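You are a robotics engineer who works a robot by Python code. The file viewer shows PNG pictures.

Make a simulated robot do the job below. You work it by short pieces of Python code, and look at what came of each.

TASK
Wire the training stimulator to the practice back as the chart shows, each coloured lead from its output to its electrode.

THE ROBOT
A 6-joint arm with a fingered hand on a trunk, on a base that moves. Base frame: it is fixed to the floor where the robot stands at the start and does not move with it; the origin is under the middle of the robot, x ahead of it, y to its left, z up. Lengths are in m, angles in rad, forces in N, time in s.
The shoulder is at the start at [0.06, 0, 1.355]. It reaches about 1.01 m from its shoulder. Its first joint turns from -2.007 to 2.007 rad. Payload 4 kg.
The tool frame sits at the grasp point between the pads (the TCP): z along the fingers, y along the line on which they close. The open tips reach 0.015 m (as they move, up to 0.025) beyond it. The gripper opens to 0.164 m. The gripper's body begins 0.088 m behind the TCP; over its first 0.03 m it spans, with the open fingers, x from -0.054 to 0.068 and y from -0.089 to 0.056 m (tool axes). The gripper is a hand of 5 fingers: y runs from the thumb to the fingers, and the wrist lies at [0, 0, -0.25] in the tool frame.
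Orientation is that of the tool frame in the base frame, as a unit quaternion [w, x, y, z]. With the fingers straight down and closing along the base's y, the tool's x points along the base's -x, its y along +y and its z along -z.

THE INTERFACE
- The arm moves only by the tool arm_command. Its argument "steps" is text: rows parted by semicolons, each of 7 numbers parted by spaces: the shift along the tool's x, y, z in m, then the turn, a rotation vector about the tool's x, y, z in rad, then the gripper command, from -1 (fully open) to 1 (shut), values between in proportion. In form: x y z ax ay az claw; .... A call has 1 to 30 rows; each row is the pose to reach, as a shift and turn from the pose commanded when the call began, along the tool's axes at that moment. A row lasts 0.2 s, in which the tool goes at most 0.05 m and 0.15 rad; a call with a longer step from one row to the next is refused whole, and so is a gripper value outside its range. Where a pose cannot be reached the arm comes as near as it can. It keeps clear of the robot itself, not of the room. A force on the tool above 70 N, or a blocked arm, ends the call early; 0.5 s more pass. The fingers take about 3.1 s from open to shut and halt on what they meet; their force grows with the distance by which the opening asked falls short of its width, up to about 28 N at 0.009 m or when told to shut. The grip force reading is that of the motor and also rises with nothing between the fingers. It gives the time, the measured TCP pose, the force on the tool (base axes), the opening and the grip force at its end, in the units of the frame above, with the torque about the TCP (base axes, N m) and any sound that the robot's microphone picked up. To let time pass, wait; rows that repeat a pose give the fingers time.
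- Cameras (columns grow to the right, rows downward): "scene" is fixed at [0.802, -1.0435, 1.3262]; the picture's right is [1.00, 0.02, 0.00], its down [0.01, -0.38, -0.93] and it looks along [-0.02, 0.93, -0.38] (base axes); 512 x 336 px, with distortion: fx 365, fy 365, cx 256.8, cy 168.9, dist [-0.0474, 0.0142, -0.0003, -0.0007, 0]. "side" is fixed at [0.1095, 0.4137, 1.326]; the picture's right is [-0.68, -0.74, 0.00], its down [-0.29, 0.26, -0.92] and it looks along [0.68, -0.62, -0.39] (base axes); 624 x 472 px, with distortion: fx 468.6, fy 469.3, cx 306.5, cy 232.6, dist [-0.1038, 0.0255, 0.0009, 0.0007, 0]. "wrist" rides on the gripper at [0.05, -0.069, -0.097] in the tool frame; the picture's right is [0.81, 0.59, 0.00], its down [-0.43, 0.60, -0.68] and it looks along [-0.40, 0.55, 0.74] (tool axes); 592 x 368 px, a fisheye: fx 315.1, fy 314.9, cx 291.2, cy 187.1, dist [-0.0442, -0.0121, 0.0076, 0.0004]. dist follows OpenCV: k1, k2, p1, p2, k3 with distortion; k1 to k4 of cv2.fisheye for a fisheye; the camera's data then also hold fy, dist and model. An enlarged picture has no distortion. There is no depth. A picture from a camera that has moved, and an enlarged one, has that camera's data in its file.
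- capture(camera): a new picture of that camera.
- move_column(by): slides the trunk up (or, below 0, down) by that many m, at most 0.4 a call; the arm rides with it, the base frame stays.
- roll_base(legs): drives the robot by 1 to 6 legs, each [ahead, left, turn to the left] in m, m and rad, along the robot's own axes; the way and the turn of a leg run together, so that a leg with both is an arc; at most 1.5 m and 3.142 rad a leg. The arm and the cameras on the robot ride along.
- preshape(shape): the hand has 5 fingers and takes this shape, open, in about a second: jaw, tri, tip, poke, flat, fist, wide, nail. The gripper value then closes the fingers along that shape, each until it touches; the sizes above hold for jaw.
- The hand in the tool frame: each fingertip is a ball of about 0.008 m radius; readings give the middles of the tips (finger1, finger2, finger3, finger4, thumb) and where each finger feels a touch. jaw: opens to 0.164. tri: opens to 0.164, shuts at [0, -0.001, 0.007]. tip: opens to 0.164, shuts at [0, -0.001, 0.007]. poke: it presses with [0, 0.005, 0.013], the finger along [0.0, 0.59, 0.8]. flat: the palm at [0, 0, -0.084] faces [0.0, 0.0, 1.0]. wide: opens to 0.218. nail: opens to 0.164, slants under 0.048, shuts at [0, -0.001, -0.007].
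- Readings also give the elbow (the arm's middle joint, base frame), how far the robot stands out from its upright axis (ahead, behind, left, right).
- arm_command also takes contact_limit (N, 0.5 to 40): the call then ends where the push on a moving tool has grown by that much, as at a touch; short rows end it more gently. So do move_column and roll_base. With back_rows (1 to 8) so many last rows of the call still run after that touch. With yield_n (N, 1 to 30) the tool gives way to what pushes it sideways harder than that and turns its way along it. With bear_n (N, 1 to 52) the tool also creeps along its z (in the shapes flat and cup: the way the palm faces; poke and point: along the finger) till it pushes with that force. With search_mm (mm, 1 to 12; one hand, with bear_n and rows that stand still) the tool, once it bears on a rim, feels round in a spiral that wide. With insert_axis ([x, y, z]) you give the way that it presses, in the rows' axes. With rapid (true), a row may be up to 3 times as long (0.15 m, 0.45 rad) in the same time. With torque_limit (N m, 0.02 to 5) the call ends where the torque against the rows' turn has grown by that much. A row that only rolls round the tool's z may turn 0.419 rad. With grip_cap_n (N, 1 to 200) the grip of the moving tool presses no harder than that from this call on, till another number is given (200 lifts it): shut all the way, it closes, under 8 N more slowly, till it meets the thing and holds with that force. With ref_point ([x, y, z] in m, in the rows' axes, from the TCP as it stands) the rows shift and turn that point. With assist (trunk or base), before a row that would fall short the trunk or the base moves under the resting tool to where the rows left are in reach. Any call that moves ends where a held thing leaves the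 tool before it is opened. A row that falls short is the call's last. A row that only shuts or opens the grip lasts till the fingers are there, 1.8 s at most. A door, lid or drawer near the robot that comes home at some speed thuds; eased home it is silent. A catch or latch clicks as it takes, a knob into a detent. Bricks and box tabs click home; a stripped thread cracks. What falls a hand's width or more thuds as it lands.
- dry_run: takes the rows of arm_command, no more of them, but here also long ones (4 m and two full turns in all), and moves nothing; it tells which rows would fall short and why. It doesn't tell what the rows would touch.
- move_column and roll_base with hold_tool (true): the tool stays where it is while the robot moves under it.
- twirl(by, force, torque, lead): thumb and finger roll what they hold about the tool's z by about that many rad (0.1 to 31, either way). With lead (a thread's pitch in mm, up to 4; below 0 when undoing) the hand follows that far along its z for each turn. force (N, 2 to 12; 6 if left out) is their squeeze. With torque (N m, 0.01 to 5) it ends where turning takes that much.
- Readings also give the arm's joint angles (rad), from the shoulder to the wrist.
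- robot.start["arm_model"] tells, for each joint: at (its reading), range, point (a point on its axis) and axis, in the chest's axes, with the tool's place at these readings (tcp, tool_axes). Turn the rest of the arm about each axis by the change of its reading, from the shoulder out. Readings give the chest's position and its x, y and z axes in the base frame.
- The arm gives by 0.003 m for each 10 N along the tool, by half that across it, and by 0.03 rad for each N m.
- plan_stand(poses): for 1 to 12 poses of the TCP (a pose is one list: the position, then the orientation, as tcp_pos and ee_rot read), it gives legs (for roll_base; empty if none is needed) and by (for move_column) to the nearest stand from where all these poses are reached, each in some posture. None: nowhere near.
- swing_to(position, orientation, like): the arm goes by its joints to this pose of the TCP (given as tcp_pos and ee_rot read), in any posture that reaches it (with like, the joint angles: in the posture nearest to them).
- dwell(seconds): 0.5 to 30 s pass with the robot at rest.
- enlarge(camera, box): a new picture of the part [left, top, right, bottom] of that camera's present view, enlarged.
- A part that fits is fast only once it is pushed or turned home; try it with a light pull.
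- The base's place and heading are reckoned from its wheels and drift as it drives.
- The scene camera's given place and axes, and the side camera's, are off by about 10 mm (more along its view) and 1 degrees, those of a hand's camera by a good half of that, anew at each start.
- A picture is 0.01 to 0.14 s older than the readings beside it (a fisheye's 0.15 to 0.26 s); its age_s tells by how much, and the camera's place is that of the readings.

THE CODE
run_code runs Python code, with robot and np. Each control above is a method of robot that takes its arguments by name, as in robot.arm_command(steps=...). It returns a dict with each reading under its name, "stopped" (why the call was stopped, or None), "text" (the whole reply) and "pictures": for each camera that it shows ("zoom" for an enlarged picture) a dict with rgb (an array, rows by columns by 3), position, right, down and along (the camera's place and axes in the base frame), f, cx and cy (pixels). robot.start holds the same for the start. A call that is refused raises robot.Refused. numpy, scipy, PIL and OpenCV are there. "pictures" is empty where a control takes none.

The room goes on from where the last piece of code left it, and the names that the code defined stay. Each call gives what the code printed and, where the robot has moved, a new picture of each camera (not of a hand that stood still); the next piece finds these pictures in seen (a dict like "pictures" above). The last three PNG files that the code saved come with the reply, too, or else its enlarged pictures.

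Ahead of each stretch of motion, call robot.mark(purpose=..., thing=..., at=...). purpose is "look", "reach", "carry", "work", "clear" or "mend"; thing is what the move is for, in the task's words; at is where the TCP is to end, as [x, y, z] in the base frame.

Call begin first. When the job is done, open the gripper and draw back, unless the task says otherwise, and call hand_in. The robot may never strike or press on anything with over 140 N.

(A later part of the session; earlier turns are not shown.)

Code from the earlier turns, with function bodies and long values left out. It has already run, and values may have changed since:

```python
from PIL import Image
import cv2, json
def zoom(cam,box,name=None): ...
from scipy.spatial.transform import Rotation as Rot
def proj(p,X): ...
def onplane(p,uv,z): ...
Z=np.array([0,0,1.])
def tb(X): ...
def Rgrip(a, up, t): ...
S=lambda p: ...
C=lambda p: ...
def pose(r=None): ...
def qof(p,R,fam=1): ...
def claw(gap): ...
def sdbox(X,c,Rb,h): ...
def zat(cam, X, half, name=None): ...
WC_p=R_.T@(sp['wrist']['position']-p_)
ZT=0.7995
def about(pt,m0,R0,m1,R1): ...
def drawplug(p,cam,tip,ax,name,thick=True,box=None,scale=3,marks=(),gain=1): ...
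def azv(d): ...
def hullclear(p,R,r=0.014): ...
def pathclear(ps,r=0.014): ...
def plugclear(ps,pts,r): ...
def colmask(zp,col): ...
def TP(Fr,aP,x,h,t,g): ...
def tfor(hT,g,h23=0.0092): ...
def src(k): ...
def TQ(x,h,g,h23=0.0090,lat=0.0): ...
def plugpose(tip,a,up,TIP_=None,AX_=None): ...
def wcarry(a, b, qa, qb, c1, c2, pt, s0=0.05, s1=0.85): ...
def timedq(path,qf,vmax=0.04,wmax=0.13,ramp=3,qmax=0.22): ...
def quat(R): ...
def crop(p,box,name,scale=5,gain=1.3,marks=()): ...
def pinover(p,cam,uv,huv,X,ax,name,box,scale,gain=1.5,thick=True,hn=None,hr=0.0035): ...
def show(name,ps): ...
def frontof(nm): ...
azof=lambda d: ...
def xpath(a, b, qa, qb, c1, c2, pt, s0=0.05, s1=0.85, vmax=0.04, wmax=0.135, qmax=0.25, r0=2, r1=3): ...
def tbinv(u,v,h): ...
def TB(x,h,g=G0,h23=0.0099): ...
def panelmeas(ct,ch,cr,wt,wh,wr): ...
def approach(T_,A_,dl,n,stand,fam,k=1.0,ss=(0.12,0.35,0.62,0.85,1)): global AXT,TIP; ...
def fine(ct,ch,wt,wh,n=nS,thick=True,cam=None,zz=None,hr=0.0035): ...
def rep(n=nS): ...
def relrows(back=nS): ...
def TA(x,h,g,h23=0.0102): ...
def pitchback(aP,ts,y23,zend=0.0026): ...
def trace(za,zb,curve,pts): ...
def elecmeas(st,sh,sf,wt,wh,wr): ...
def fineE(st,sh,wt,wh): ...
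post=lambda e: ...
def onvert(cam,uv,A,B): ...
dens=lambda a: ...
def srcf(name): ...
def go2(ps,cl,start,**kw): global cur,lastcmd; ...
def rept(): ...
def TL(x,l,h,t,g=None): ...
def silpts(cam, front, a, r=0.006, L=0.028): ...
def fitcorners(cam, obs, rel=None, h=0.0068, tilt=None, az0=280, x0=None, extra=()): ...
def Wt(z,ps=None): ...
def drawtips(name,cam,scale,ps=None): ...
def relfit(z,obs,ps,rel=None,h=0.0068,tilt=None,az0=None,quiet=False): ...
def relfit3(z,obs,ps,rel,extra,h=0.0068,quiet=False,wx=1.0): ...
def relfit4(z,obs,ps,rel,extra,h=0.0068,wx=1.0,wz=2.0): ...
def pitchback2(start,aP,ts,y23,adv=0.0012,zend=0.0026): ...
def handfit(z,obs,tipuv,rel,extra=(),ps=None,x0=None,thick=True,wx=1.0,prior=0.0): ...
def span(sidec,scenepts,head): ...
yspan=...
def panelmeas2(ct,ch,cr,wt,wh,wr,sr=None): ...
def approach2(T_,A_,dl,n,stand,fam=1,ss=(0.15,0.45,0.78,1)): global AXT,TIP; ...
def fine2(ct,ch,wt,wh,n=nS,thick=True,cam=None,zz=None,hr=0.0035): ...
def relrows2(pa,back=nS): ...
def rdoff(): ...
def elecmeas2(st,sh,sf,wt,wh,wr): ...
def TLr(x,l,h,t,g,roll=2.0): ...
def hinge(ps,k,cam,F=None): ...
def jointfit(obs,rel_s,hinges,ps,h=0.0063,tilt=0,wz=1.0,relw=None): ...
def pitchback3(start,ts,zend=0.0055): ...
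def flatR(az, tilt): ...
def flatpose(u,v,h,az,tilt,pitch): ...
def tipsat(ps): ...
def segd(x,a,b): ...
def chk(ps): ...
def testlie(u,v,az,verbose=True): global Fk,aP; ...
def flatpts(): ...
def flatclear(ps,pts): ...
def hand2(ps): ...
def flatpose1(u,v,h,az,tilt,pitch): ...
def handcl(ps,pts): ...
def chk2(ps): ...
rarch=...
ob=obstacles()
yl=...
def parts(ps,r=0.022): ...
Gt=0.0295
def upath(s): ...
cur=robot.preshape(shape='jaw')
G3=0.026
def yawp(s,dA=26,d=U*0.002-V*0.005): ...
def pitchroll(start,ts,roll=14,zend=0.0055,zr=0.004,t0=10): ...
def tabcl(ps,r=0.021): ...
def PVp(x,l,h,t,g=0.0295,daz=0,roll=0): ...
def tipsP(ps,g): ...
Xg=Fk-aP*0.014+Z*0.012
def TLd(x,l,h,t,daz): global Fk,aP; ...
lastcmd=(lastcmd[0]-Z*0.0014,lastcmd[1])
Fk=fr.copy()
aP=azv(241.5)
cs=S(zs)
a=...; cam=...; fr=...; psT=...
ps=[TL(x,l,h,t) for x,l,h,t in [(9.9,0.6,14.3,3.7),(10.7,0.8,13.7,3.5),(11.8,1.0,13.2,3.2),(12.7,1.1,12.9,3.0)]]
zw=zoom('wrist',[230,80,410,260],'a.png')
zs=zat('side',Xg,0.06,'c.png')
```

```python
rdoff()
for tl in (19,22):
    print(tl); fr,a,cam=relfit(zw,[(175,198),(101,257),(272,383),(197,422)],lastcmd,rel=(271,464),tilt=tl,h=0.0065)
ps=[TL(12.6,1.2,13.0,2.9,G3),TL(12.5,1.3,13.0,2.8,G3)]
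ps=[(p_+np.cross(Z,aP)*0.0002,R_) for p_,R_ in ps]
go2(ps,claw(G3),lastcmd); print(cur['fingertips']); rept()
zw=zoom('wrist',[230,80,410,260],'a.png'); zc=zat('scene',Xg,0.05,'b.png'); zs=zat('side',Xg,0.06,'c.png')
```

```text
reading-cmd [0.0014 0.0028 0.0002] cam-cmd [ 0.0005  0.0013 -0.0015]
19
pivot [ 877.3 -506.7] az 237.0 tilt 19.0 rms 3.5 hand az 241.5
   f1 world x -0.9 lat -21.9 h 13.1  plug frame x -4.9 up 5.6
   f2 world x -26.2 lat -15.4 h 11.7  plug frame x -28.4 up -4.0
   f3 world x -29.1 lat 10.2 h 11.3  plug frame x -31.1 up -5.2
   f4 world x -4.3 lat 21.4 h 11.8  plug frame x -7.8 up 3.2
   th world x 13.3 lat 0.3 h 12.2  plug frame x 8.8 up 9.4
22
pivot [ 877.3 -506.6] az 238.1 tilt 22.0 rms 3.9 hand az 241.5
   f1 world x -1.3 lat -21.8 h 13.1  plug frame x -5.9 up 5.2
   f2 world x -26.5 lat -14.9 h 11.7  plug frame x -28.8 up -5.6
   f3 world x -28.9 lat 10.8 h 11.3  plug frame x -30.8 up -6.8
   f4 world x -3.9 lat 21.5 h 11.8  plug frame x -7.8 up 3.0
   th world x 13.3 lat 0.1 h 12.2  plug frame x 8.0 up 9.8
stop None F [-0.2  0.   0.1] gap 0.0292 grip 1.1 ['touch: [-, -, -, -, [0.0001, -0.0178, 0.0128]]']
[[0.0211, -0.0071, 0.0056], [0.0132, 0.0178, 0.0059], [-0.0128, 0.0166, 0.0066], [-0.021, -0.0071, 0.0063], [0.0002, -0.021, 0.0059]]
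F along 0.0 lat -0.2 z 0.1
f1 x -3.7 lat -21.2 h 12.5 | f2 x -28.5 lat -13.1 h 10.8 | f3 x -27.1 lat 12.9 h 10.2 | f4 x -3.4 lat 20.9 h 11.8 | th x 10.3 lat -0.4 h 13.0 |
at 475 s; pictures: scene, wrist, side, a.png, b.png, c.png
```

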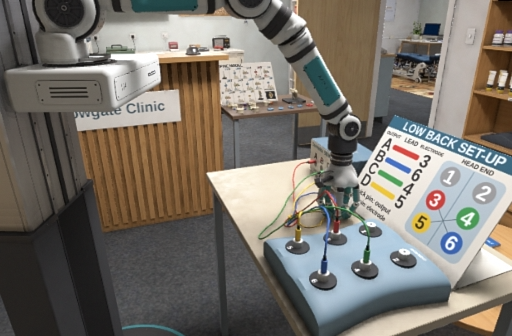

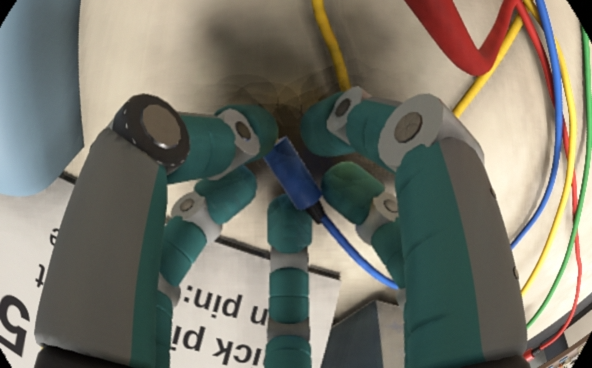

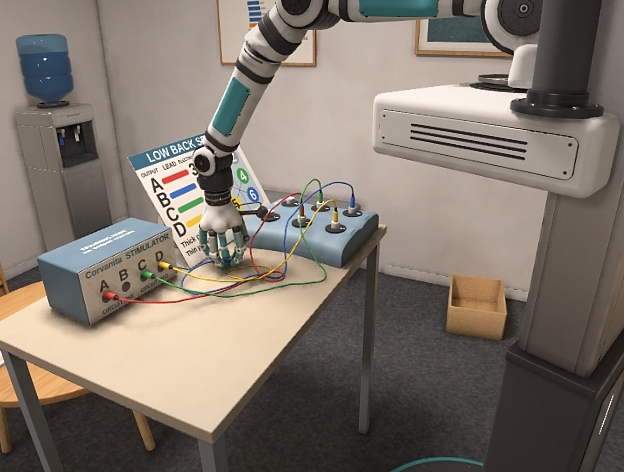

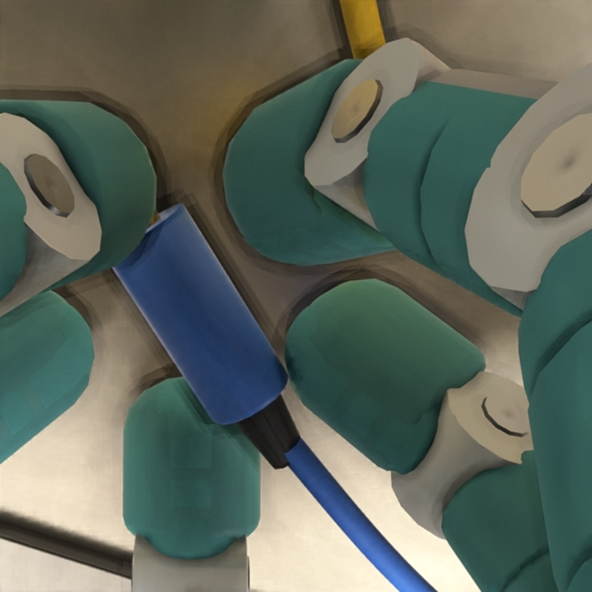

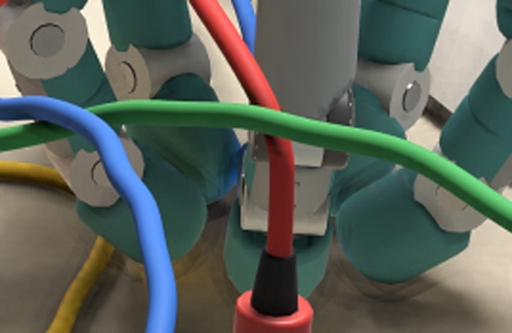

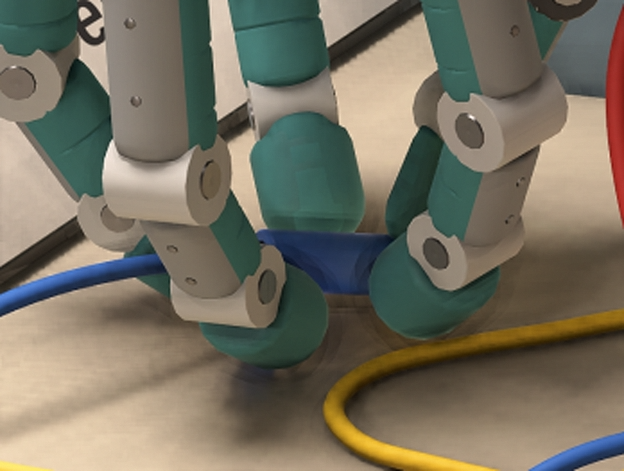

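```python
base=lastcmd; azB=241.5
def pitchroll2(start,ts,roll=18,dA=3.5,zend=0.0055,zr=0.004,t0=14,fw=0.0):
    p_,R_=start; PV=np.array([0,0.017,0.005]); m0=p_+R_@PV; ps=[]
    for t in ts:
        w=np.clip((t-t0)/(48.5-t0),0,1); wa=np.clip((t-2.8)/12,0,1)
        a=azv(azB+dA*wa); la=np.cross(Z,a)
        z=zend*(max(0,t-2)/46.5)**1.5+0.0003*min(1,t/6)+zr*w
        r=np.radians(roll*w); up=Z*np.cos(r)-la*np.sin(r)
        R=Rgrip(a,up,np.radians(t)); ps.append((m0+Z*z+(azv(azB)-a)*0.036+a*fw*w-R@PV,R))
    return ps
for dA in (0,3.5):
    for roll in (15,20,25):
        pb_=pitchroll2(base,(3.5,14,28,35,41,45,48.5),roll,dA,zr=roll*0.00022)
        print(dA,roll,'stim',[round(parts(x)[0]*1e3) for x in pb_[2:]],'chart',[hullclear(*x,0.021).get('chart') for x in pb_[-1:]],'loop',[round(x*1e3+4) for x in plugclear(pb_,yl,0.021)],'ysp',round(min(plugclear(pb_,yspan,0.021))*1e3+4),'tab',[float(tabcl(x)) for x in pb_],[None if q is None else round(q[3],2) for q in [qof(*x,1) for x in pb_[-2:]]])
print(srcf('handfit'))
```

```text
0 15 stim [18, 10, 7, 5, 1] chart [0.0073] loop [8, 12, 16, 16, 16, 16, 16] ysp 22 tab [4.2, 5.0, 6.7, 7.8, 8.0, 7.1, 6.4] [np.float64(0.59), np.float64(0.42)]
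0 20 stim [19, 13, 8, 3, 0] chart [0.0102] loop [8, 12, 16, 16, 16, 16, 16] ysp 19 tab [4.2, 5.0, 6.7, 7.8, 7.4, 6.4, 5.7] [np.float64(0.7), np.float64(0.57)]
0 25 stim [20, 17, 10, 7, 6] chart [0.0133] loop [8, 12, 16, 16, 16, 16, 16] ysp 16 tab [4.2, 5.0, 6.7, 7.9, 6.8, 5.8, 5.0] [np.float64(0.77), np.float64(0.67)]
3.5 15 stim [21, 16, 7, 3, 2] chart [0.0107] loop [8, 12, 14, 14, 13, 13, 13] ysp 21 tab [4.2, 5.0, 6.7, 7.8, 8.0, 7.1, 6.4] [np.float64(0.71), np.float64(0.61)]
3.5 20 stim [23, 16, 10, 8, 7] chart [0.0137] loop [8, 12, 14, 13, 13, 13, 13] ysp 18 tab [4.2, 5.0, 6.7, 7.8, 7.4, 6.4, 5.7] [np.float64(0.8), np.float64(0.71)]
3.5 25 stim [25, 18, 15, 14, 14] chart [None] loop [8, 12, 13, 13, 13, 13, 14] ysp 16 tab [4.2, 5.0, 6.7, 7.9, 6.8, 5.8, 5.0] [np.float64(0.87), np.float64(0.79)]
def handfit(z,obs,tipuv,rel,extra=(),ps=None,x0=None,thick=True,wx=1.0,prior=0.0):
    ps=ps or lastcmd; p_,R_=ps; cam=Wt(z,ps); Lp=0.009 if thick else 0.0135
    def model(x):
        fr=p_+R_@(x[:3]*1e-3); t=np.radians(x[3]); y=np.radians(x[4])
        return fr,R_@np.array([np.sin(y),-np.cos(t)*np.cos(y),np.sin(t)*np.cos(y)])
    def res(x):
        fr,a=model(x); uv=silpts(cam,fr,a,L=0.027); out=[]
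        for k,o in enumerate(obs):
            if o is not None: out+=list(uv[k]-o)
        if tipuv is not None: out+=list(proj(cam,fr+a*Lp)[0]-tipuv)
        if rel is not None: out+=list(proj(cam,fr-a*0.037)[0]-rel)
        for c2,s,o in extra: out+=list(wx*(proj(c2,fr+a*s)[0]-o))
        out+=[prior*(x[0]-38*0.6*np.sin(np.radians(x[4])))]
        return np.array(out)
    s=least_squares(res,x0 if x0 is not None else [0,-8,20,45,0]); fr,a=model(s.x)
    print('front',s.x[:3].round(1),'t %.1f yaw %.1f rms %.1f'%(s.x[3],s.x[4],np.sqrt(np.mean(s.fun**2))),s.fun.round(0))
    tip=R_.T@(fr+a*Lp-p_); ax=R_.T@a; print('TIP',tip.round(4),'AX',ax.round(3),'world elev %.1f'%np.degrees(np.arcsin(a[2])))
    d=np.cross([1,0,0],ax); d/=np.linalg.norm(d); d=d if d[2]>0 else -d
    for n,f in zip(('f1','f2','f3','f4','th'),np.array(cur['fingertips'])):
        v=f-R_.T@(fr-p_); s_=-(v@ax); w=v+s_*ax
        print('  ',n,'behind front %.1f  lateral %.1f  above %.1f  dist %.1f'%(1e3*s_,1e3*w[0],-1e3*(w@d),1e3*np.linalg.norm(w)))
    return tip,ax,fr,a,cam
at 475 s; pictures: none, as the robot has not moved
```

```python
PR=lambda ts:pitchroll2(base,ts,22,3.5,zr=0.005)
ps=PR((4.5,8.5,14,20,25.5,29,30.5))
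robot.mark(purpose='reach',thing='blue lead, thick plug: lean back for the grip',at=PR((48.5,))[0][0].tolist())
go2(ps,claw(G3),lastcmd,contact_limit=5); print(cur['fingertips']); rept()
zw=zoom('wrist',[230,90,410,270],'a.png'); zc=zat('scene',Xg,0.05,'b.png'); zs=zat('side',Xg,0.06,'c.png')
```

```text
stop stopped in row 7: the held thing left the tool; the commanded pose is now the measured one F [0.4 0.6 0. ] gap 0.0285 grip 0.8 []
[[0.0211, -0.0071, 0.0056], [0.0121, 0.0173, 0.0056], [-0.0132, 0.0176, 0.006], [-0.021, -0.0071, 0.0063], [-0.0002, -0.0206, 0.0072]]
F along -0.6 lat 0.3 z 0.0
f1 x -2.8 lat -22.6 h 25.0 | f2 x -25.1 lat -13.3 h 15.5 | f3 x -26.5 lat 11.8 h 18.4 | f4 x -4.5 lat 19.1 h 30.1 | th x 9.0 lat -1.5 h 32.4 |
at 477 s; pictures: scene, wrist, side, a.png, b.png, c.png
```

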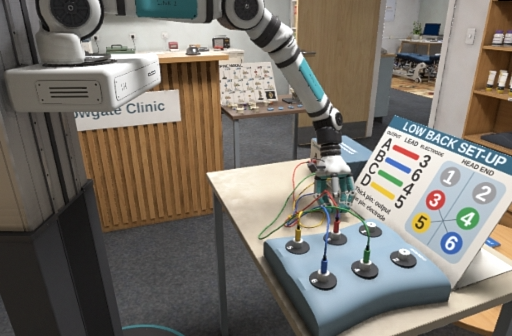

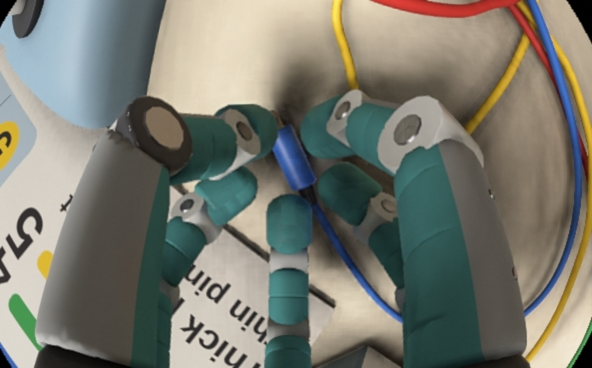

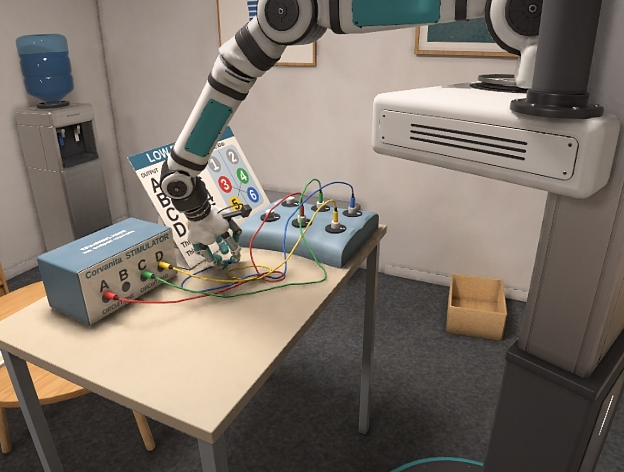

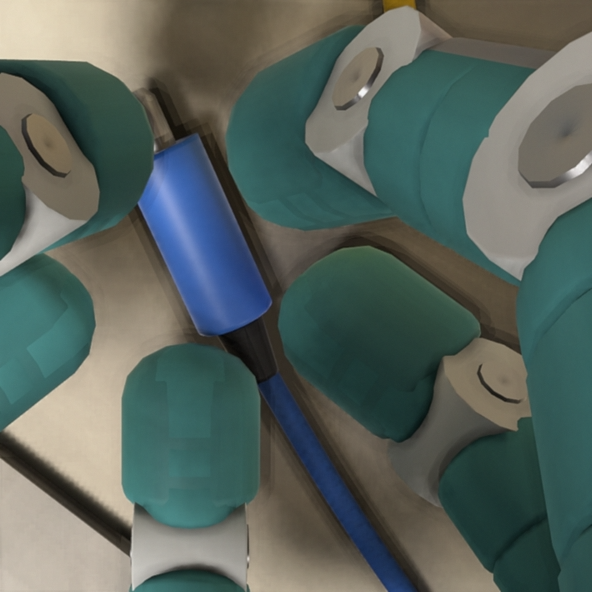

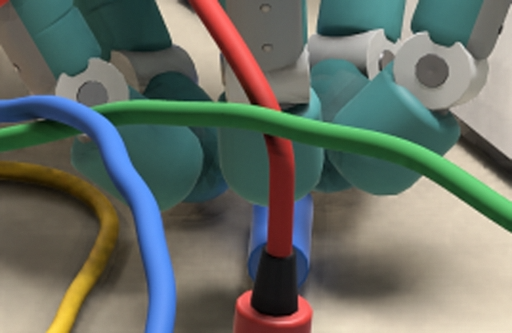

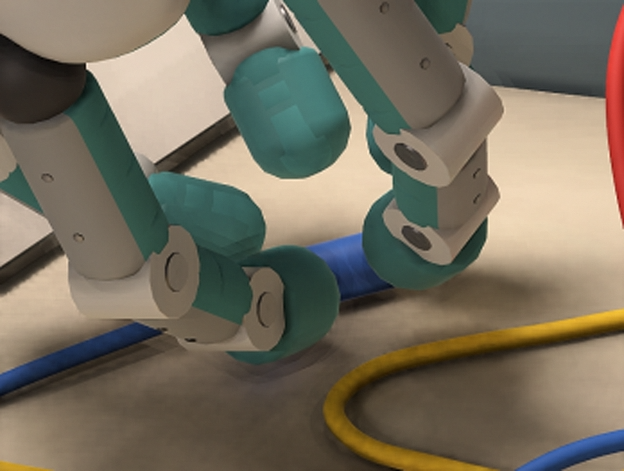

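```python
rdoff()
p_,R_=pose(); nom=PR((30.0,))[0]
print('nom-read',tb(nom[0]-p_+Z*ZT).round(4),np.degrees(np.linalg.norm(Rot.from_matrix(nom[1].T@R_).as_rotvec())),[round(np.degrees(np.linalg.norm(Rot.from_matrix(PR((t,))[0][1].T@R_).as_rotvec())),2) for t in (27,28,29,30,30.5)])
lastcmd=nom
fr,a,cam=relfit(zw,[(197,135),None,(271,303),(198,332)],lastcmd,rel=(267,377),tilt=0,h=0.0063)
drawplug(zw,cam,fr+a*0.009,a,'a.png',thick=True,scale=1.5); drawtips('a.png',cam,1.5,lastcmd)
print('scene front',tb(onplane(C(zc),(279,262),ZT+0.0063)).round(4))
cs=S(zs); print('cord',[tb(onplane(cs,uv,ZT+h)).round(4).tolist() for uv,h in [((140,331),0.0045),((70,356),0.0035),((10,380),0.0025)]])
```

```text
reading-cmd [-0.0004 -0.0005 -0.0013] cam-cmd [ 0.0017 -0.0091  0.0007]
nom-read [0.0004 0.0004 0.0011] 4.389135982637461 [np.float64(1.02), np.float64(2.08), np.float64(3.22), np.float64(4.39), np.float64(4.97)]
pivot [ 877.3 -515.1] az 238.5 tilt 0.0 rms 1.8 hand az 239.2
   f1 world x -8.5 lat -27.9 h 25.7  plug frame x -8.5 up 19.4
   f2 world x -30.7 lat -19.3 h 15.3  plug frame x -30.7 up 9.0
   f3 world x -33.6 lat 5.5 h 19.3  plug frame x -33.6 up 13.0
   f4 world x -12.8 lat 13.5 h 32.6  plug frame x -12.8 up 26.3
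   th world x 1.7 lat -6.6 h 34.8  plug frame x 1.7 up 28.5
scene front [ 0.8746 -0.5108  0.0063]
cord [[0.9033, -0.4675, 0.0045], [0.9107, -0.4549, 0.0035], [0.9164, -0.4436, 0.0025]]
at 477 s; pictures: a.png
```

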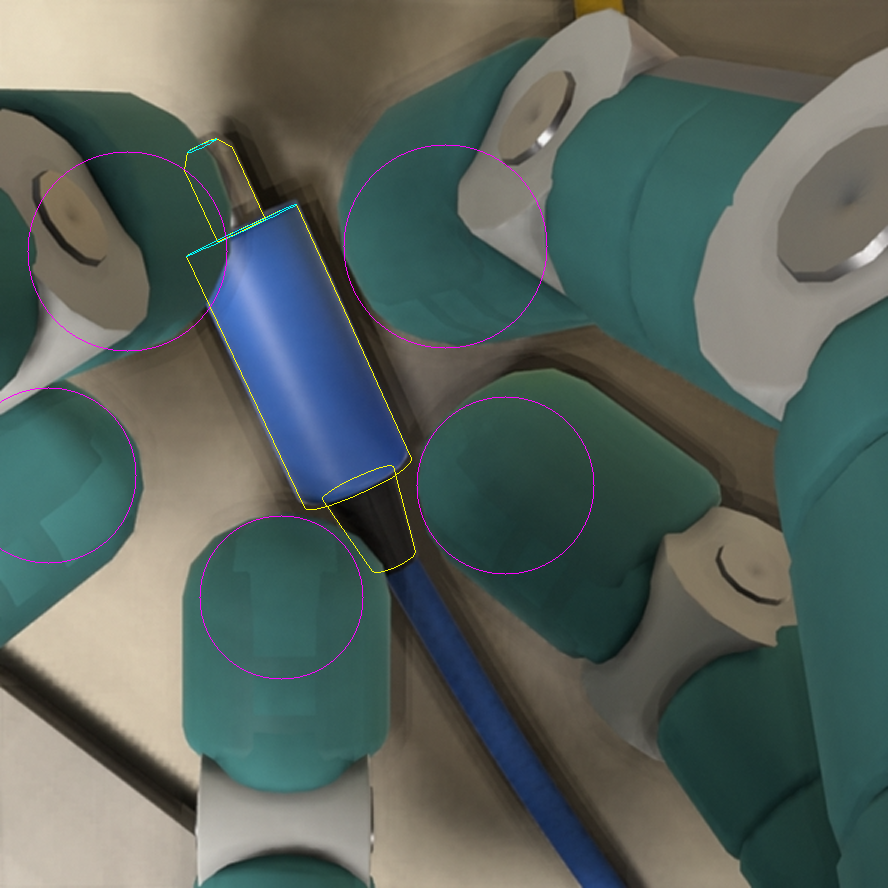

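```python
nom=PR((26.1,))[0]; print(tb(nom[0]-p_+Z*ZT).round(4),np.degrees(np.linalg.norm(Rot.from_matrix(nom[1].T@R_).as_rotvec())))
pw=seen['wrist']; print('cam-nom',tb(np.array(pw['position'])-(nom[0]+nom[1]@WC_p)+Z*ZT).round(4))
lastcmd=((nom[0]+p_)/2,nom[1])
fr,a,cam=relfit(zw,[(197,135),None,(271,303),(198,332)],lastcmd,rel=(267,377),tilt=0,h=0.0063)
print([proj(cs,hinge(lastcmd,k,cs))[0].round(0) for k in (0,1)])
sv=(Fk,aP); Fk=fr.copy()
for az in (238,242):
    aP=azv(az); b=TL(12.5,0,13,2.8,G3); azB=az
    print(az,'red',plugclear([b],rarch,0.021)[0]+0.004)
    for roll,fw in ((20,0),(25,0),(20,0.01),(25,0.01)):
        pb_=pitchroll2(b,(3.5,14,28,35,41,45,48.5),roll,0,zr=roll*0.00022,fw=fw)
        print(roll,fw,'stim',[round(parts(x)[0]*1e3) for x in pb_[2:]],'chart',[hullclear(*x,0.021).get('chart') for x in pb_[-1:]],[None if q is None else round(q[3],2) for q in [qof(*x,1) for x in pb_[-2:]]])
```

```text
[ 0.0007 -0.0007 -0.0008] 0.6983348204823728
cam-nom [0.0003 0.0027 0.0006]
pivot [ 875.7 -513.3] az 237.3 tilt 0.0 rms 1.7 hand az 241.2
   f1 world x -6.7 lat -25.5 h 24.6  plug frame x -6.7 up 18.3
   f2 world x -29.8 lat -18.2 h 15.2  plug frame x -29.8 up 8.9
   f3 world x -33.2 lat 6.7 h 18.1  plug frame x -33.2 up 11.8
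   f4 world x -12.0 lat 15.9 h 29.6  plug frame x -12.0 up 23.3
   th world x 3.3 lat -3.5 h 31.9  plug frame x 3.3 up 25.6
[array([414., 235.]), array([269., 305.])]
238 red -0.004999999999999999
20 0 stim [24, 14, 7, 4, 3] chart [0.0089] [np.float64(0.6), np.float64(0.43)]
25 0 stim [24, 15, 10, 9, 6] chart [0.0119] [np.float64(0.69), np.float64(0.56)]
20 0.01 stim [28, 20, 15, 12, 8] chart [0.0135] [np.float64(0.67), np.float64(0.54)]
25 0.01 stim [28, 21, 16, 14, 12] chart [None] [np.float64(0.75), np.float64(0.64)]
242 red -0.008
20 0 stim [25, 17, 14, 9, 5] chart [0.0121] [np.float64(0.74), np.float64(0.63)]
25 0 stim [26, 20, 15, 11, 8] chart [None] [np.float64(0.81), np.float64(0.71)]
20 0.01 stim [29, 22, 19, 17, 15] chart [None] [np.float64(0.78), np.float64(0.69)]
25 0.01 stim [30, 25, 22, 19, 17] chart [None] [np.float64(0.85), np.float64(0.77)]
at 477 s; pictures: none, as the robot has not moved
```

```python
def pitch4(start,ts,az,roll=10,dA=0,zend=0.0055,zr=0.002,fw=0.03,tf=(7,24),t0=24):
    p_,R_=start; PV=np.array([0,0.017,0.005]); m0=p_+R_@PV; ps=[]
    for t in ts:
        w=np.clip((t-t0)/(48.5-t0),0,1); wf=np.clip((t-tf[0])/(tf[1]-tf[0]),0,1); wf=0.5*wf+0.5*wf*wf*(3-2*wf)
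        a=azv(az+dA*wf); la=np.cross(Z,a)
        z=zend*(max(0,t-2)/46.5)**1.5+0.0003*min(1,t/6)+zr*w
        r=np.radians(roll*w); up=Z*np.cos(r)-la*np.sin(r)
        R=Rgrip(a,up,np.radians(t)); ps.append((m0+Z*z+azv(az+dA)*fw*wf-R@PV,R))
    return ps
aP=azv(238); b=TL(12.5,0,13,2.8,G3)
# denser hull for the stimulator
def parts2(ps):
    zz=np.linspace(-0.088,-0.27,14); rr=np.interp(-zz,[0.088,0.118,0.16,0.25,0.27],[0.054,0.054,0.04,0.055,0.055]); an=np.linspace(0,2*np.pi,48,endpoint=False)
    H=np.array([[r*np.cos(a),r*np.sin(a),z] for z,r in zip(zz,rr) for a in an]); X=ps[0]+H@ps[1].T; d=sdbox(X,*ob['stim'])-0.002; i=d.argmin(); return round(d[i]*1e3),round(H[i,2],3)
for dA in (0,3):
  for fw in (0.02,0.03,0.04,0.05):
    for roll in (0,10):
        pb_=pitch4(b,(3.5,10,16,24,35,44,48.5),238,roll,dA,zr=roll*0.00015,fw=fw)
        pc=pathclear(pb_,0.021); pc.pop('stim',0)
        print(dA,fw,roll,'stim',[parts2(x) for x in pb_[-2:]],pc,'red',[round(x*1e3+4) for x in plugclear(pb_[:4],rarch,0.021)],'loop',round(min(plugclear(pb_,yl,0.021))*1e3+4),'tab',float(tabcl(pb_[-1])),[None if q is None else round(q[3],2) for q in [qof(*x,1) for x in pb_[-2:]]])
```

```text
0 0.02 0 stim [(0, np.float64(-0.158)), (-6, np.float64(-0.172))] {'table': 0.0041, 'chart': 0.0071} red [-3, 11, 11, 9] loop 10 tab 8.7 [None, None]
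0 0.02 10 stim [(5, np.float64(-0.158)), (-2, np.float64(-0.158))] {'table': 0.0041, 'chart': 0.012} red [-3, 11, 11, 9] loop 9 tab 6.4 [np.float64(0.53), None]
0 0.03 0 stim [(5, np.float64(-0.172)), (-5, np.float64(-0.172))] {'table': 0.0041, 'chart': 0.0117} red [-3, 10, 7, 2] loop 10 tab 8.7 [None, None]
0 0.03 10 stim [(11, np.float64(-0.172)), (2, np.float64(-0.172))] {'table': 0.0041} red [-3, 10, 7, 2] loop 8 tab 6.4 [np.float64(0.61), np.float64(0.4)]
0 0.04 0 stim [(11, np.float64(-0.172)), (1, np.float64(-0.172))] {'table': 0.0041} red [-3, 10, 4, 0] loop 10 tab 8.7 [np.float64(0.28), None]
0 0.04 10 stim [(16, np.float64(-0.172)), (6, np.float64(-0.172))] {'table': 0.0041} red [-3, 10, 4, 0] loop 7 tab 6.4 [np.float64(0.67), np.float64(0.51)]
0 0.05 0 stim [(16, np.float64(-0.186)), (2, np.float64(-0.186))] {'table': 0.0041, 'back': 0.0098} red [-3, 9, 2, -2] loop 10 tab 8.7 [np.float64(0.45), None]
0 0.05 10 stim [(21, np.float64(-0.186)), (10, np.float64(-0.186))] {'table': 0.0041, 'back': 0.0098} red [-3, 9, 2, -2] loop 7 tab 6.4 [np.float64(0.73), np.float64(0.59)]
3 0.02 0 stim [(0, np.float64(-0.158)), (-5, np.float64(-0.172))] {'table': 0.0041, 'chart': 0.0075} red [-3, 11, 11, 8] loop 10 tab 8.7 [None, None]
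3 0.02 10 stim [(7, np.float64(-0.158)), (0, np.float64(-0.158))] {'table': 0.0041, 'chart': 0.0125} red [-3, 11, 11, 8] loop 9 tab 6.4 [np.float64(0.62), np.float64(0.43)]
3 0.03 0 stim [(6, np.float64(-0.172)), (-4, np.float64(-0.172))] {'table': 0.0041, 'chart': 0.0117} red [-3, 10, 7, 3] loop 10 tab 8.7 [np.float64(0.29), None]
3 0.03 10 stim [(14, np.float64(-0.172)), (5, np.float64(-0.172))] {'table': 0.0041} red [-3, 10, 7, 3] loop 8 tab 6.4 [np.float64(0.68), np.float64(0.53)]
3 0.04 0 stim [(12, np.float64(-0.172)), (1, np.float64(-0.172))] {'table': 0.0041} red [-3, 9, 4, 2] loop 10 tab 8.7 [np.float64(0.45), None]
3 0.04 10 stim [(18, np.float64(-0.172)), (9, np.float64(-0.172))] {'table': 0.0041} red [-3, 9, 4, 2] loop 7 tab 6.4 [np.float64(0.73), np.float64(0.61)]
3 0.05 0 stim [(17, np.float64(-0.186)), (3, np.float64(-0.186))] {'table': 0.0041, 'back': 0.0078} red [-3, 9, 3, 1] loop 10 tab 8.7 [np.float64(0.53), None]
3 0.05 10 stim [(24, np.float64(-0.186)), (13, np.float64(-0.186))] {'table': 0.0041, 'back': 0.0078} red [-3, 9, 3, 1] loop 8 tab 6.4 [np.float64(0.78), np.float64(0.67)]
at 477 s; pictures: none, as the robot has not moved
```

```python
def overlay(z,cam,name,ps):
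    im=np.array(z['rgb']); im=cv2.resize(im,None,fx=1.5,fy=1.5,interpolation=cv2.INTER_CUBIC); T=lambda X:((proj(cam,X)+.5)*1.5).astype(np.int32)
    an=np.linspace(0,2*np.pi,48)
    for zz,r in ((-0.088,0.054),(-0.118,0.054),(-0.14,0.047),(-0.16,0.04),(-0.19,0.045),(-0.25,0.055)):
        cv2.polylines(im,[T(ps[0]+np.c_[r*np.cos(an),r*np.sin(an),zz+0*an]@ps[1].T)],True,(255,0,255),1)
    c,Rb,hs=ob['stim']
    for sz in (1,-1): cv2.polylines(im,[T(c+np.array([[a_*hs[0],b_*hs[1],sz*hs[2]] for a_,b_ in((1,1),(1,-1),(-1,-1),(-1,1))])@Rb.T)],True,(0,255,255),1)
    Image.fromarray(im).save(name)
Xw=lastcmd[0]-lastcmd[1][:,2]*0.14
z1=zat('side',Xw,0.19); overlay(z1,S(z1),'a.png',lastcmd)
z2=zat('scene',Xw,0.22); overlay(z2,C(z2),'b.png',lastcmd)
```

```text
at 477 s; pictures: a.png, b.png
```

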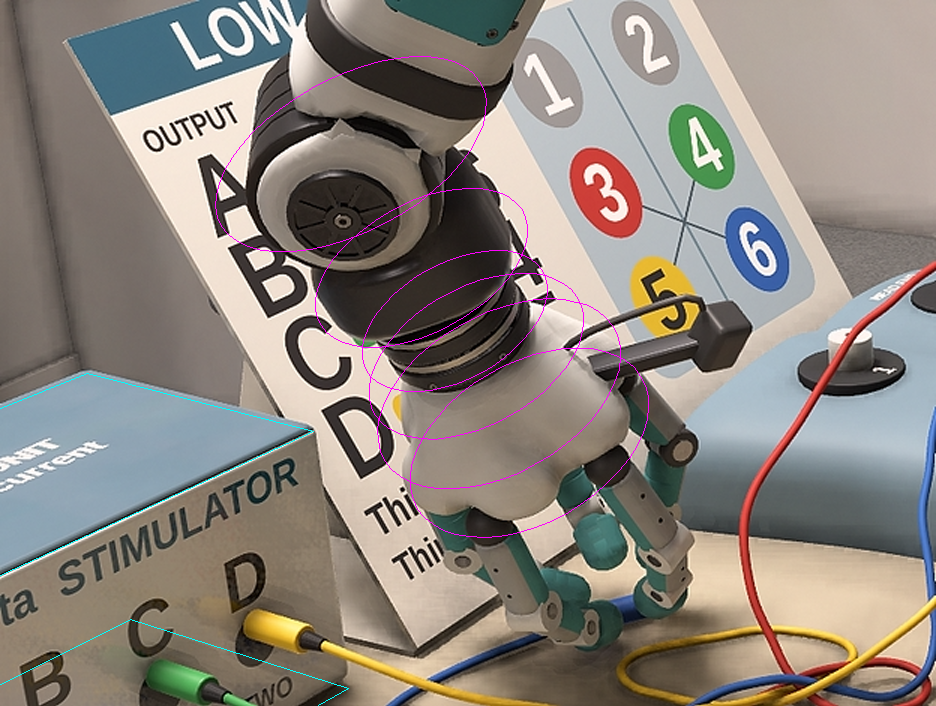

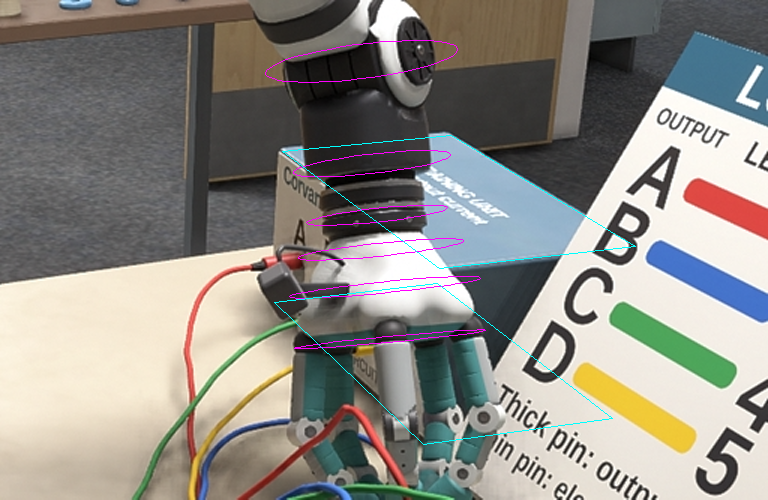

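```python
def parts2(ps):
    zz=np.linspace(-0.088,-0.27,40); rr=np.interp(-zz,[0.088,0.105,0.118,0.135,0.145,0.18,0.186,0.225,0.24,0.27],[0.057,0.054,0.048,0.036,0.032,0.032,0.040,0.040,0.05,0.05]); an=np.linspace(0,2*np.pi,48,endpoint=False)
    H=np.array([[r*np.cos(a),r*np.sin(a),z] for z,r in zip(zz,rr) for a in an]); X=ps[0]+H@ps[1].T; d=sdbox(X,*ob['stim']); i=d.argmin(); return round(d[i]*1e3),float(round(H[i,2],3))
for dA in (0,3):
  for fw in (0.0,0.012,0.025):
    for roll in (8,12,16):
        pb_=pitch4(b,(3.5,10,16,24,35,44,48.5),238,roll,dA,zr=roll*0.0001,fw=fw)
        pc=pathclear(pb_,0.021); pc.pop('stim',0)
        print(dA,fw,roll,'stim',[parts2(x) for x in pb_[-2:]],pc,'red',[round(x*1e3+4) for x in plugclear(pb_[:4],rarch,0.021)],'tab',float(tabcl(pb_[-1])),[None if q is None else float(round(q[3],2)) for q in [qof(*x,1) for x in pb_[-2:]]])
print(srcf('qof'))
```

```text
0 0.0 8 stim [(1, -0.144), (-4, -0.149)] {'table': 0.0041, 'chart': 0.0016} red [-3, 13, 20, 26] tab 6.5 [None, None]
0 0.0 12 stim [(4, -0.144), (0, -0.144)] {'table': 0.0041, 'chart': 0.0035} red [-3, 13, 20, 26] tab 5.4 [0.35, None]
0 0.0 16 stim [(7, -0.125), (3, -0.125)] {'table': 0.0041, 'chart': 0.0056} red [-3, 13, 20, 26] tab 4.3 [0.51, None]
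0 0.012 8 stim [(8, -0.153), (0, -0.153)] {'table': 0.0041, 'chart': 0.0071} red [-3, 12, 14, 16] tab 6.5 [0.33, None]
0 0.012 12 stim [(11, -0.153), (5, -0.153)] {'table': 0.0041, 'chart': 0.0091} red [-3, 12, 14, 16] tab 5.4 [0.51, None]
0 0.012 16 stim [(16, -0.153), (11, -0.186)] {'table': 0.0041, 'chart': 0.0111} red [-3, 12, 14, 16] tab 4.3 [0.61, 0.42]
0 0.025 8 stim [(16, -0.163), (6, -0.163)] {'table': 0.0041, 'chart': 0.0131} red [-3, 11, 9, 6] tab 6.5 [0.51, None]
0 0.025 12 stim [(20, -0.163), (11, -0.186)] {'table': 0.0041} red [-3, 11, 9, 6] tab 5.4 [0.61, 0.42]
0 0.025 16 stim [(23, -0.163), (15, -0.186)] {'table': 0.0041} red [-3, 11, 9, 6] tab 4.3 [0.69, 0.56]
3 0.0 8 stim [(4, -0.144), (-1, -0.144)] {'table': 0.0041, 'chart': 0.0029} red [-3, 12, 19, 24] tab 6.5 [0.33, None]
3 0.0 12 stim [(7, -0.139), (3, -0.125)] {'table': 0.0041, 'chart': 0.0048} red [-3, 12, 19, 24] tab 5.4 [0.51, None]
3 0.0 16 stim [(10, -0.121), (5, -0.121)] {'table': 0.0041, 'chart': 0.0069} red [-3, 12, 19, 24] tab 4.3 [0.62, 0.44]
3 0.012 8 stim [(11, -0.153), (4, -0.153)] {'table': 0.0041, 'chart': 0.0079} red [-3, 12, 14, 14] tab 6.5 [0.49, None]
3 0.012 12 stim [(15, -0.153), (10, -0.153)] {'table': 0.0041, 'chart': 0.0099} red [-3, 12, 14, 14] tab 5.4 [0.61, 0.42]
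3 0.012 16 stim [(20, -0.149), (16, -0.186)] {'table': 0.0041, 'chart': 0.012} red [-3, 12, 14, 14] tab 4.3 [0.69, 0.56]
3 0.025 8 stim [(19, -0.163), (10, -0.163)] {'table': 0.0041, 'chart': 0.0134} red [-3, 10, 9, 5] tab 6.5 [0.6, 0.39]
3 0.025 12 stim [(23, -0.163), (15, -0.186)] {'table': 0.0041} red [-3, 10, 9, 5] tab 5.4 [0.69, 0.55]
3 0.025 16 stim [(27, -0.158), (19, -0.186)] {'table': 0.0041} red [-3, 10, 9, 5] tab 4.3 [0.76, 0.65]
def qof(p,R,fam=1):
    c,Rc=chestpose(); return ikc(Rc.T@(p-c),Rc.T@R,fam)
at 477 s; pictures: none, as the robot has not moved
```

```python
Fk=tbinv(0.8757,-0.5130,0.0063); aP=azv(237.5)
hov=TL(9.3,0,20.0,5.0); m=np.array([0,0.0178,0.0066])
f=about(m,lastcmd[0]+lastcmd[1]@m,lastcmd[1],hov[0]+hov[1]@m,hov[1])
ps=[(f(s)[0]+Z*0.0012*np.sin(np.pi*s),f(s)[1]) for s in (0.1,0.3,0.55,0.78,0.93,1.0)]
for p_ in ps: print(tipsP(p_,Gt),plugclear([p_],rarch,0.022)[0]+0.004)
robot.mark(purpose='mend',thing='blue lead, thick plug: tip it up again',at=hov[0].tolist())
go2(ps,claw(Gt),lastcmd,contact_limit=4); print(cur['fingertips']); rept()
Xg=Fk-aP*0.014+Z*0.012
zw=zoom('wrist',[230,80,410,260],'a.png'); zc=zat('scene',Xg,0.05,'b.png'); zs=zat('side',Xg,0.06,'c.png')
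```

```text
f1 -6.0 -25.3 23.5 | f2 -30.2 -18.5 14.3 | f3 -33.2 7.8 17.5 | f4 -10.9 17.4 28.8 | th 5.9 -3.0 32.5 0.021
f1 -5.9 -24.4 23.1 | f2 -30.6 -17.4 15.4 | f3 -32.9 9.1 18.1 | f4 -9.6 18.5 27.4 | th 7.0 -2.2 30.5 0.02
f1 -6.0 -23.4 22.1 | f2 -31.0 -16.0 16.4 | f3 -32.4 10.6 18.1 | f4 -8.2 19.8 25.0 | th 8.1 -1.3 27.4 0.019
f1 -6.1 -22.5 20.6 | f2 -31.4 -14.7 16.7 | f3 -32.0 12.1 17.6 | f4 -7.2 20.8 22.1 | th 8.9 -0.6 23.9 0.017
f1 -6.3 -21.9 19.4 | f2 -31.6 -13.8 16.6 | f3 -31.8 13.0 16.9 | f4 -6.6 21.4 19.9 | th 9.2 -0.2 21.4 0.011
f1 -6.4 -21.6 18.8 | f2 -31.7 -13.4 16.6 | f3 -31.7 13.4 16.6 | f4 -6.4 21.6 18.8 | th 9.3 0.0 20.2 0.008
stop None F [0.9 0.6 0.6] gap 0.0297 grip 0.1 []
[[0.0211, -0.0071, 0.0056], [0.0141, 0.0192, 0.0064], [-0.0132, 0.0176, 0.006], [-0.0209, -0.0068, 0.0069], [-0.0007, -0.0226, 0.0071]]
F along -0.8 lat 0.8 z 0.6
f1 x -7.6 lat -20.7 h 20.5 | f2 x -33.6 lat -13.5 h 17.2 | f3 x -31.8 lat 13.7 h 17.8 | f4 x -7.4 lat 21.3 h 19.2 | th x 8.2 lat 0.9 h 20.5 |
at 479 s; pictures: scene, wrist, side, a.png, b.png, c.png
```

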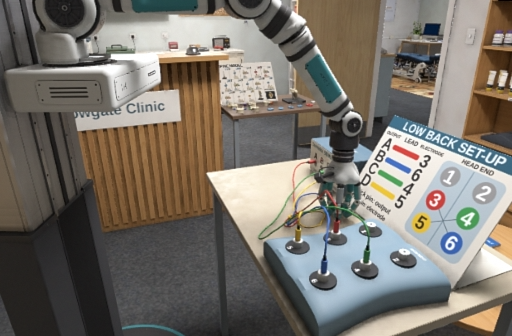

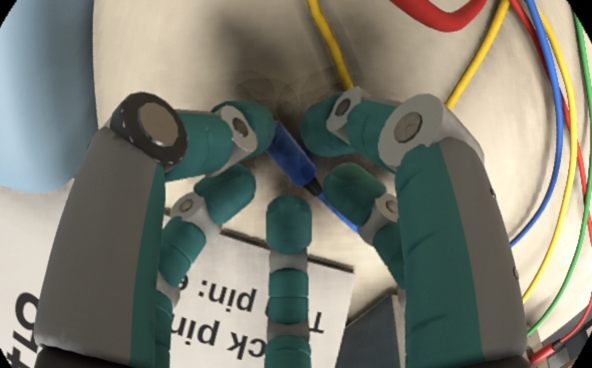

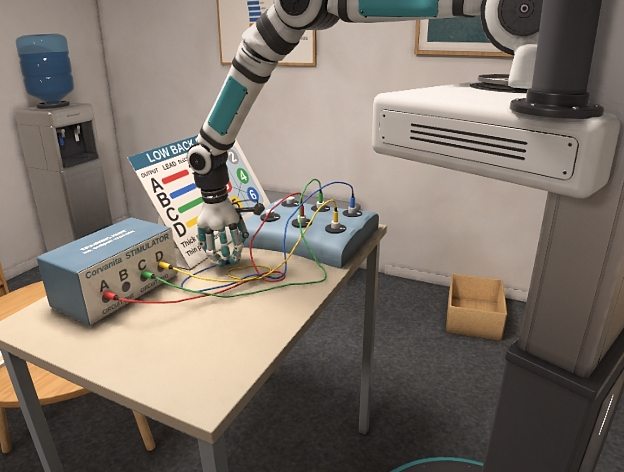

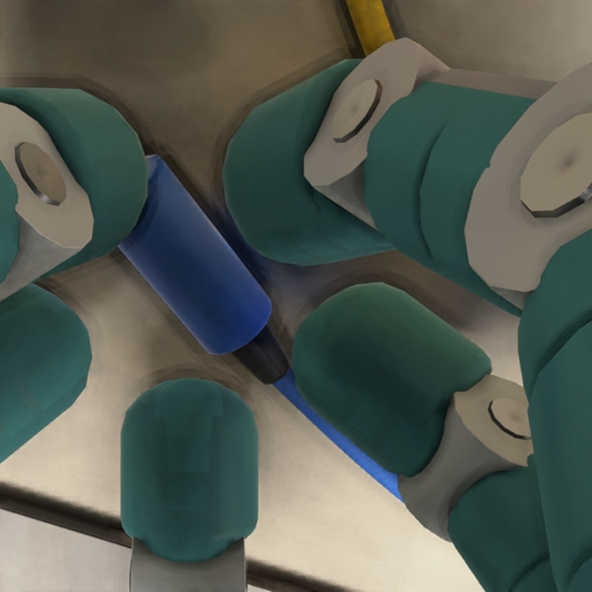

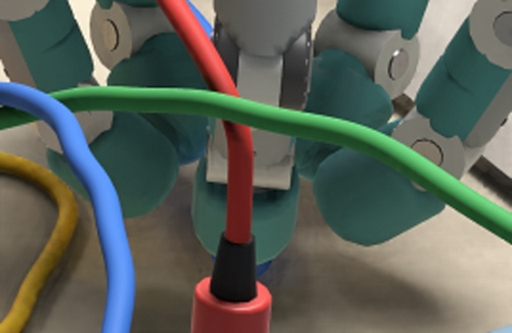

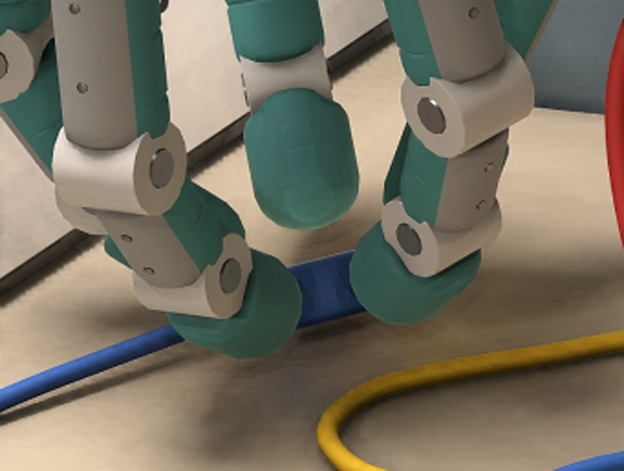

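```python
rdoff()
cs=S(zs); print([proj(cs,hinge(lastcmd,k,cs))[0].round(0) for k in (0,1)])
for dz in (0,0.001):
    pl=(lastcmd[0]+Z*dz,lastcmd[1])
    fr,a,cam=relfit(zw,[(159,155),None,(271,303),(209,352)],pl,rel=(278,376),tilt=0,h=0.0063)
drawplug(zw,cam,fr+a*0.009,a,'a.png',thick=True,scale=1.5); drawtips('a.png',cam,1.5,pl)
```

```text
reading-cmd [0.0009 0.0007 0.0006] cam-cmd [ 0.0015  0.0034 -0.    ]
[array([404., 237.]), array([238., 277.])]
pivot [ 875.2 -514.3] az 236.8 tilt 0.0 rms 2.2 hand az 237.5
   f1 world x -7.5 lat -21.5 h 19.8  plug frame x -7.5 up 13.5
   f2 world x -33.7 lat -14.8 h 16.7  plug frame x -33.7 up 10.4
   f3 world x -32.5 lat 12.5 h 17.3  plug frame x -32.5 up 11.0
   f4 world x -8.2 lat 20.5 h 18.5  plug frame x -8.2 up 12.2
   th world x 7.8 lat 0.5 h 19.7  plug frame x 7.8 up 13.4
pivot [ 875.9 -514.1] az 236.9 tilt 0.0 rms 2.6 hand az 237.5
   f1 world x -7.0 lat -21.9 h 20.8  plug frame x -7.0 up 14.5
   f2 world x -33.2 lat -15.2 h 17.7  plug frame x -33.2 up 11.4
   f3 world x -31.9 lat 12.1 h 18.3  plug frame x -31.9 up 12.0
   f4 world x -7.6 lat 20.1 h 19.5  plug frame x -7.6 up 13.2
   th world x 8.4 lat 0.1 h 20.7  plug frame x 8.4 up 14.4
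at 479 s; pictures: a.png
```

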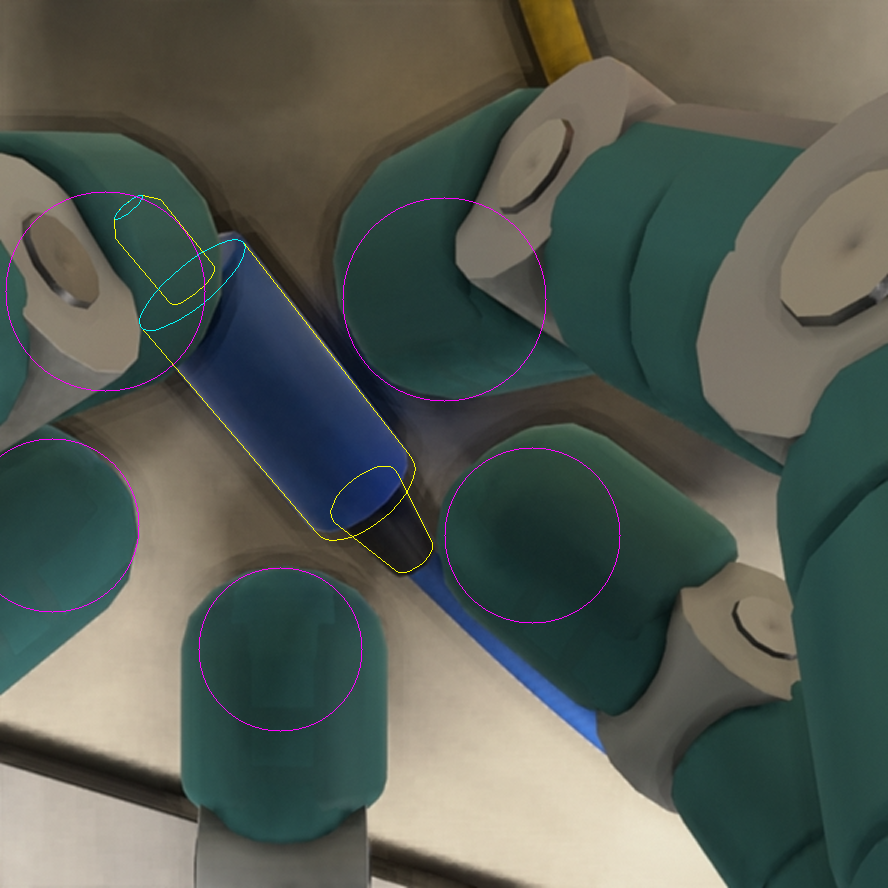

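```python
lastcmd=(lastcmd[0]+Z*0.0004,lastcmd[1])
fr,a,cam=relfit(zw,[(159,155),None,(271,303),(209,352)],lastcmd,rel=(278,376),tilt=0,h=0.0063,quiet=True)
Fk=fr.copy(); aP=azv(236.5)
ps=[TL(x,l,h,t) for x,l,h,t in [(9.2,0.1,19.6,5.0),(10.0,0.3,18.2,4.8),(10.1,0.3,16.8,4.5),(10.1,0.4,15.8,4.1),(10.3,0.5,15.0,3.8)]]
robot.mark(purpose='reach',thing='blue lead, thick plug: tip it up by its pin',at=ps[-1][0].tolist())
go2(ps,claw(Gt),lastcmd,contact_limit=4); print(cur['fingertips']); rept()
zw=zoom('wrist',[230,80,410,260],'a.png'); zc=zat('scene',Xg,0.05,'b.png'); zs=zat('side',Xg,0.06,'c.png')
```

```text
pivot [ 875.5 -514.2] az 236.8 tilt 0.0 rms 2.4 hand az 237.5
   th world x 8.0 lat 0.3 h 20.1  plug frame x 8.0 up 13.8
stop None F [ 0.2 -0.5 -0.1] gap 0.0299 grip 0.0 ['touch: [-, -, -, -, [0.0001, -0.0205, 0.0139]]']
[[0.0211, -0.0071, 0.0056], [0.0141, 0.0192, 0.0064], [-0.0132, 0.0176, 0.006], [-0.0209, -0.0068, 0.0069], [-0.0007, -0.0226, 0.0071]]
F along 0.4 lat 0.3 z -0.1
f1 x -6.9 lat -20.8 h 16.6 | f2 x -33.0 lat -13.4 h 13.9 | f3 x -31.1 lat 13.8 h 14.4 | f4 x -6.5 lat 21.2 h 15.3 | th x 8.9 lat 0.8 h 16.3 |
at 480 s; pictures: scene, wrist, side, a.png, b.png, c.png
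```

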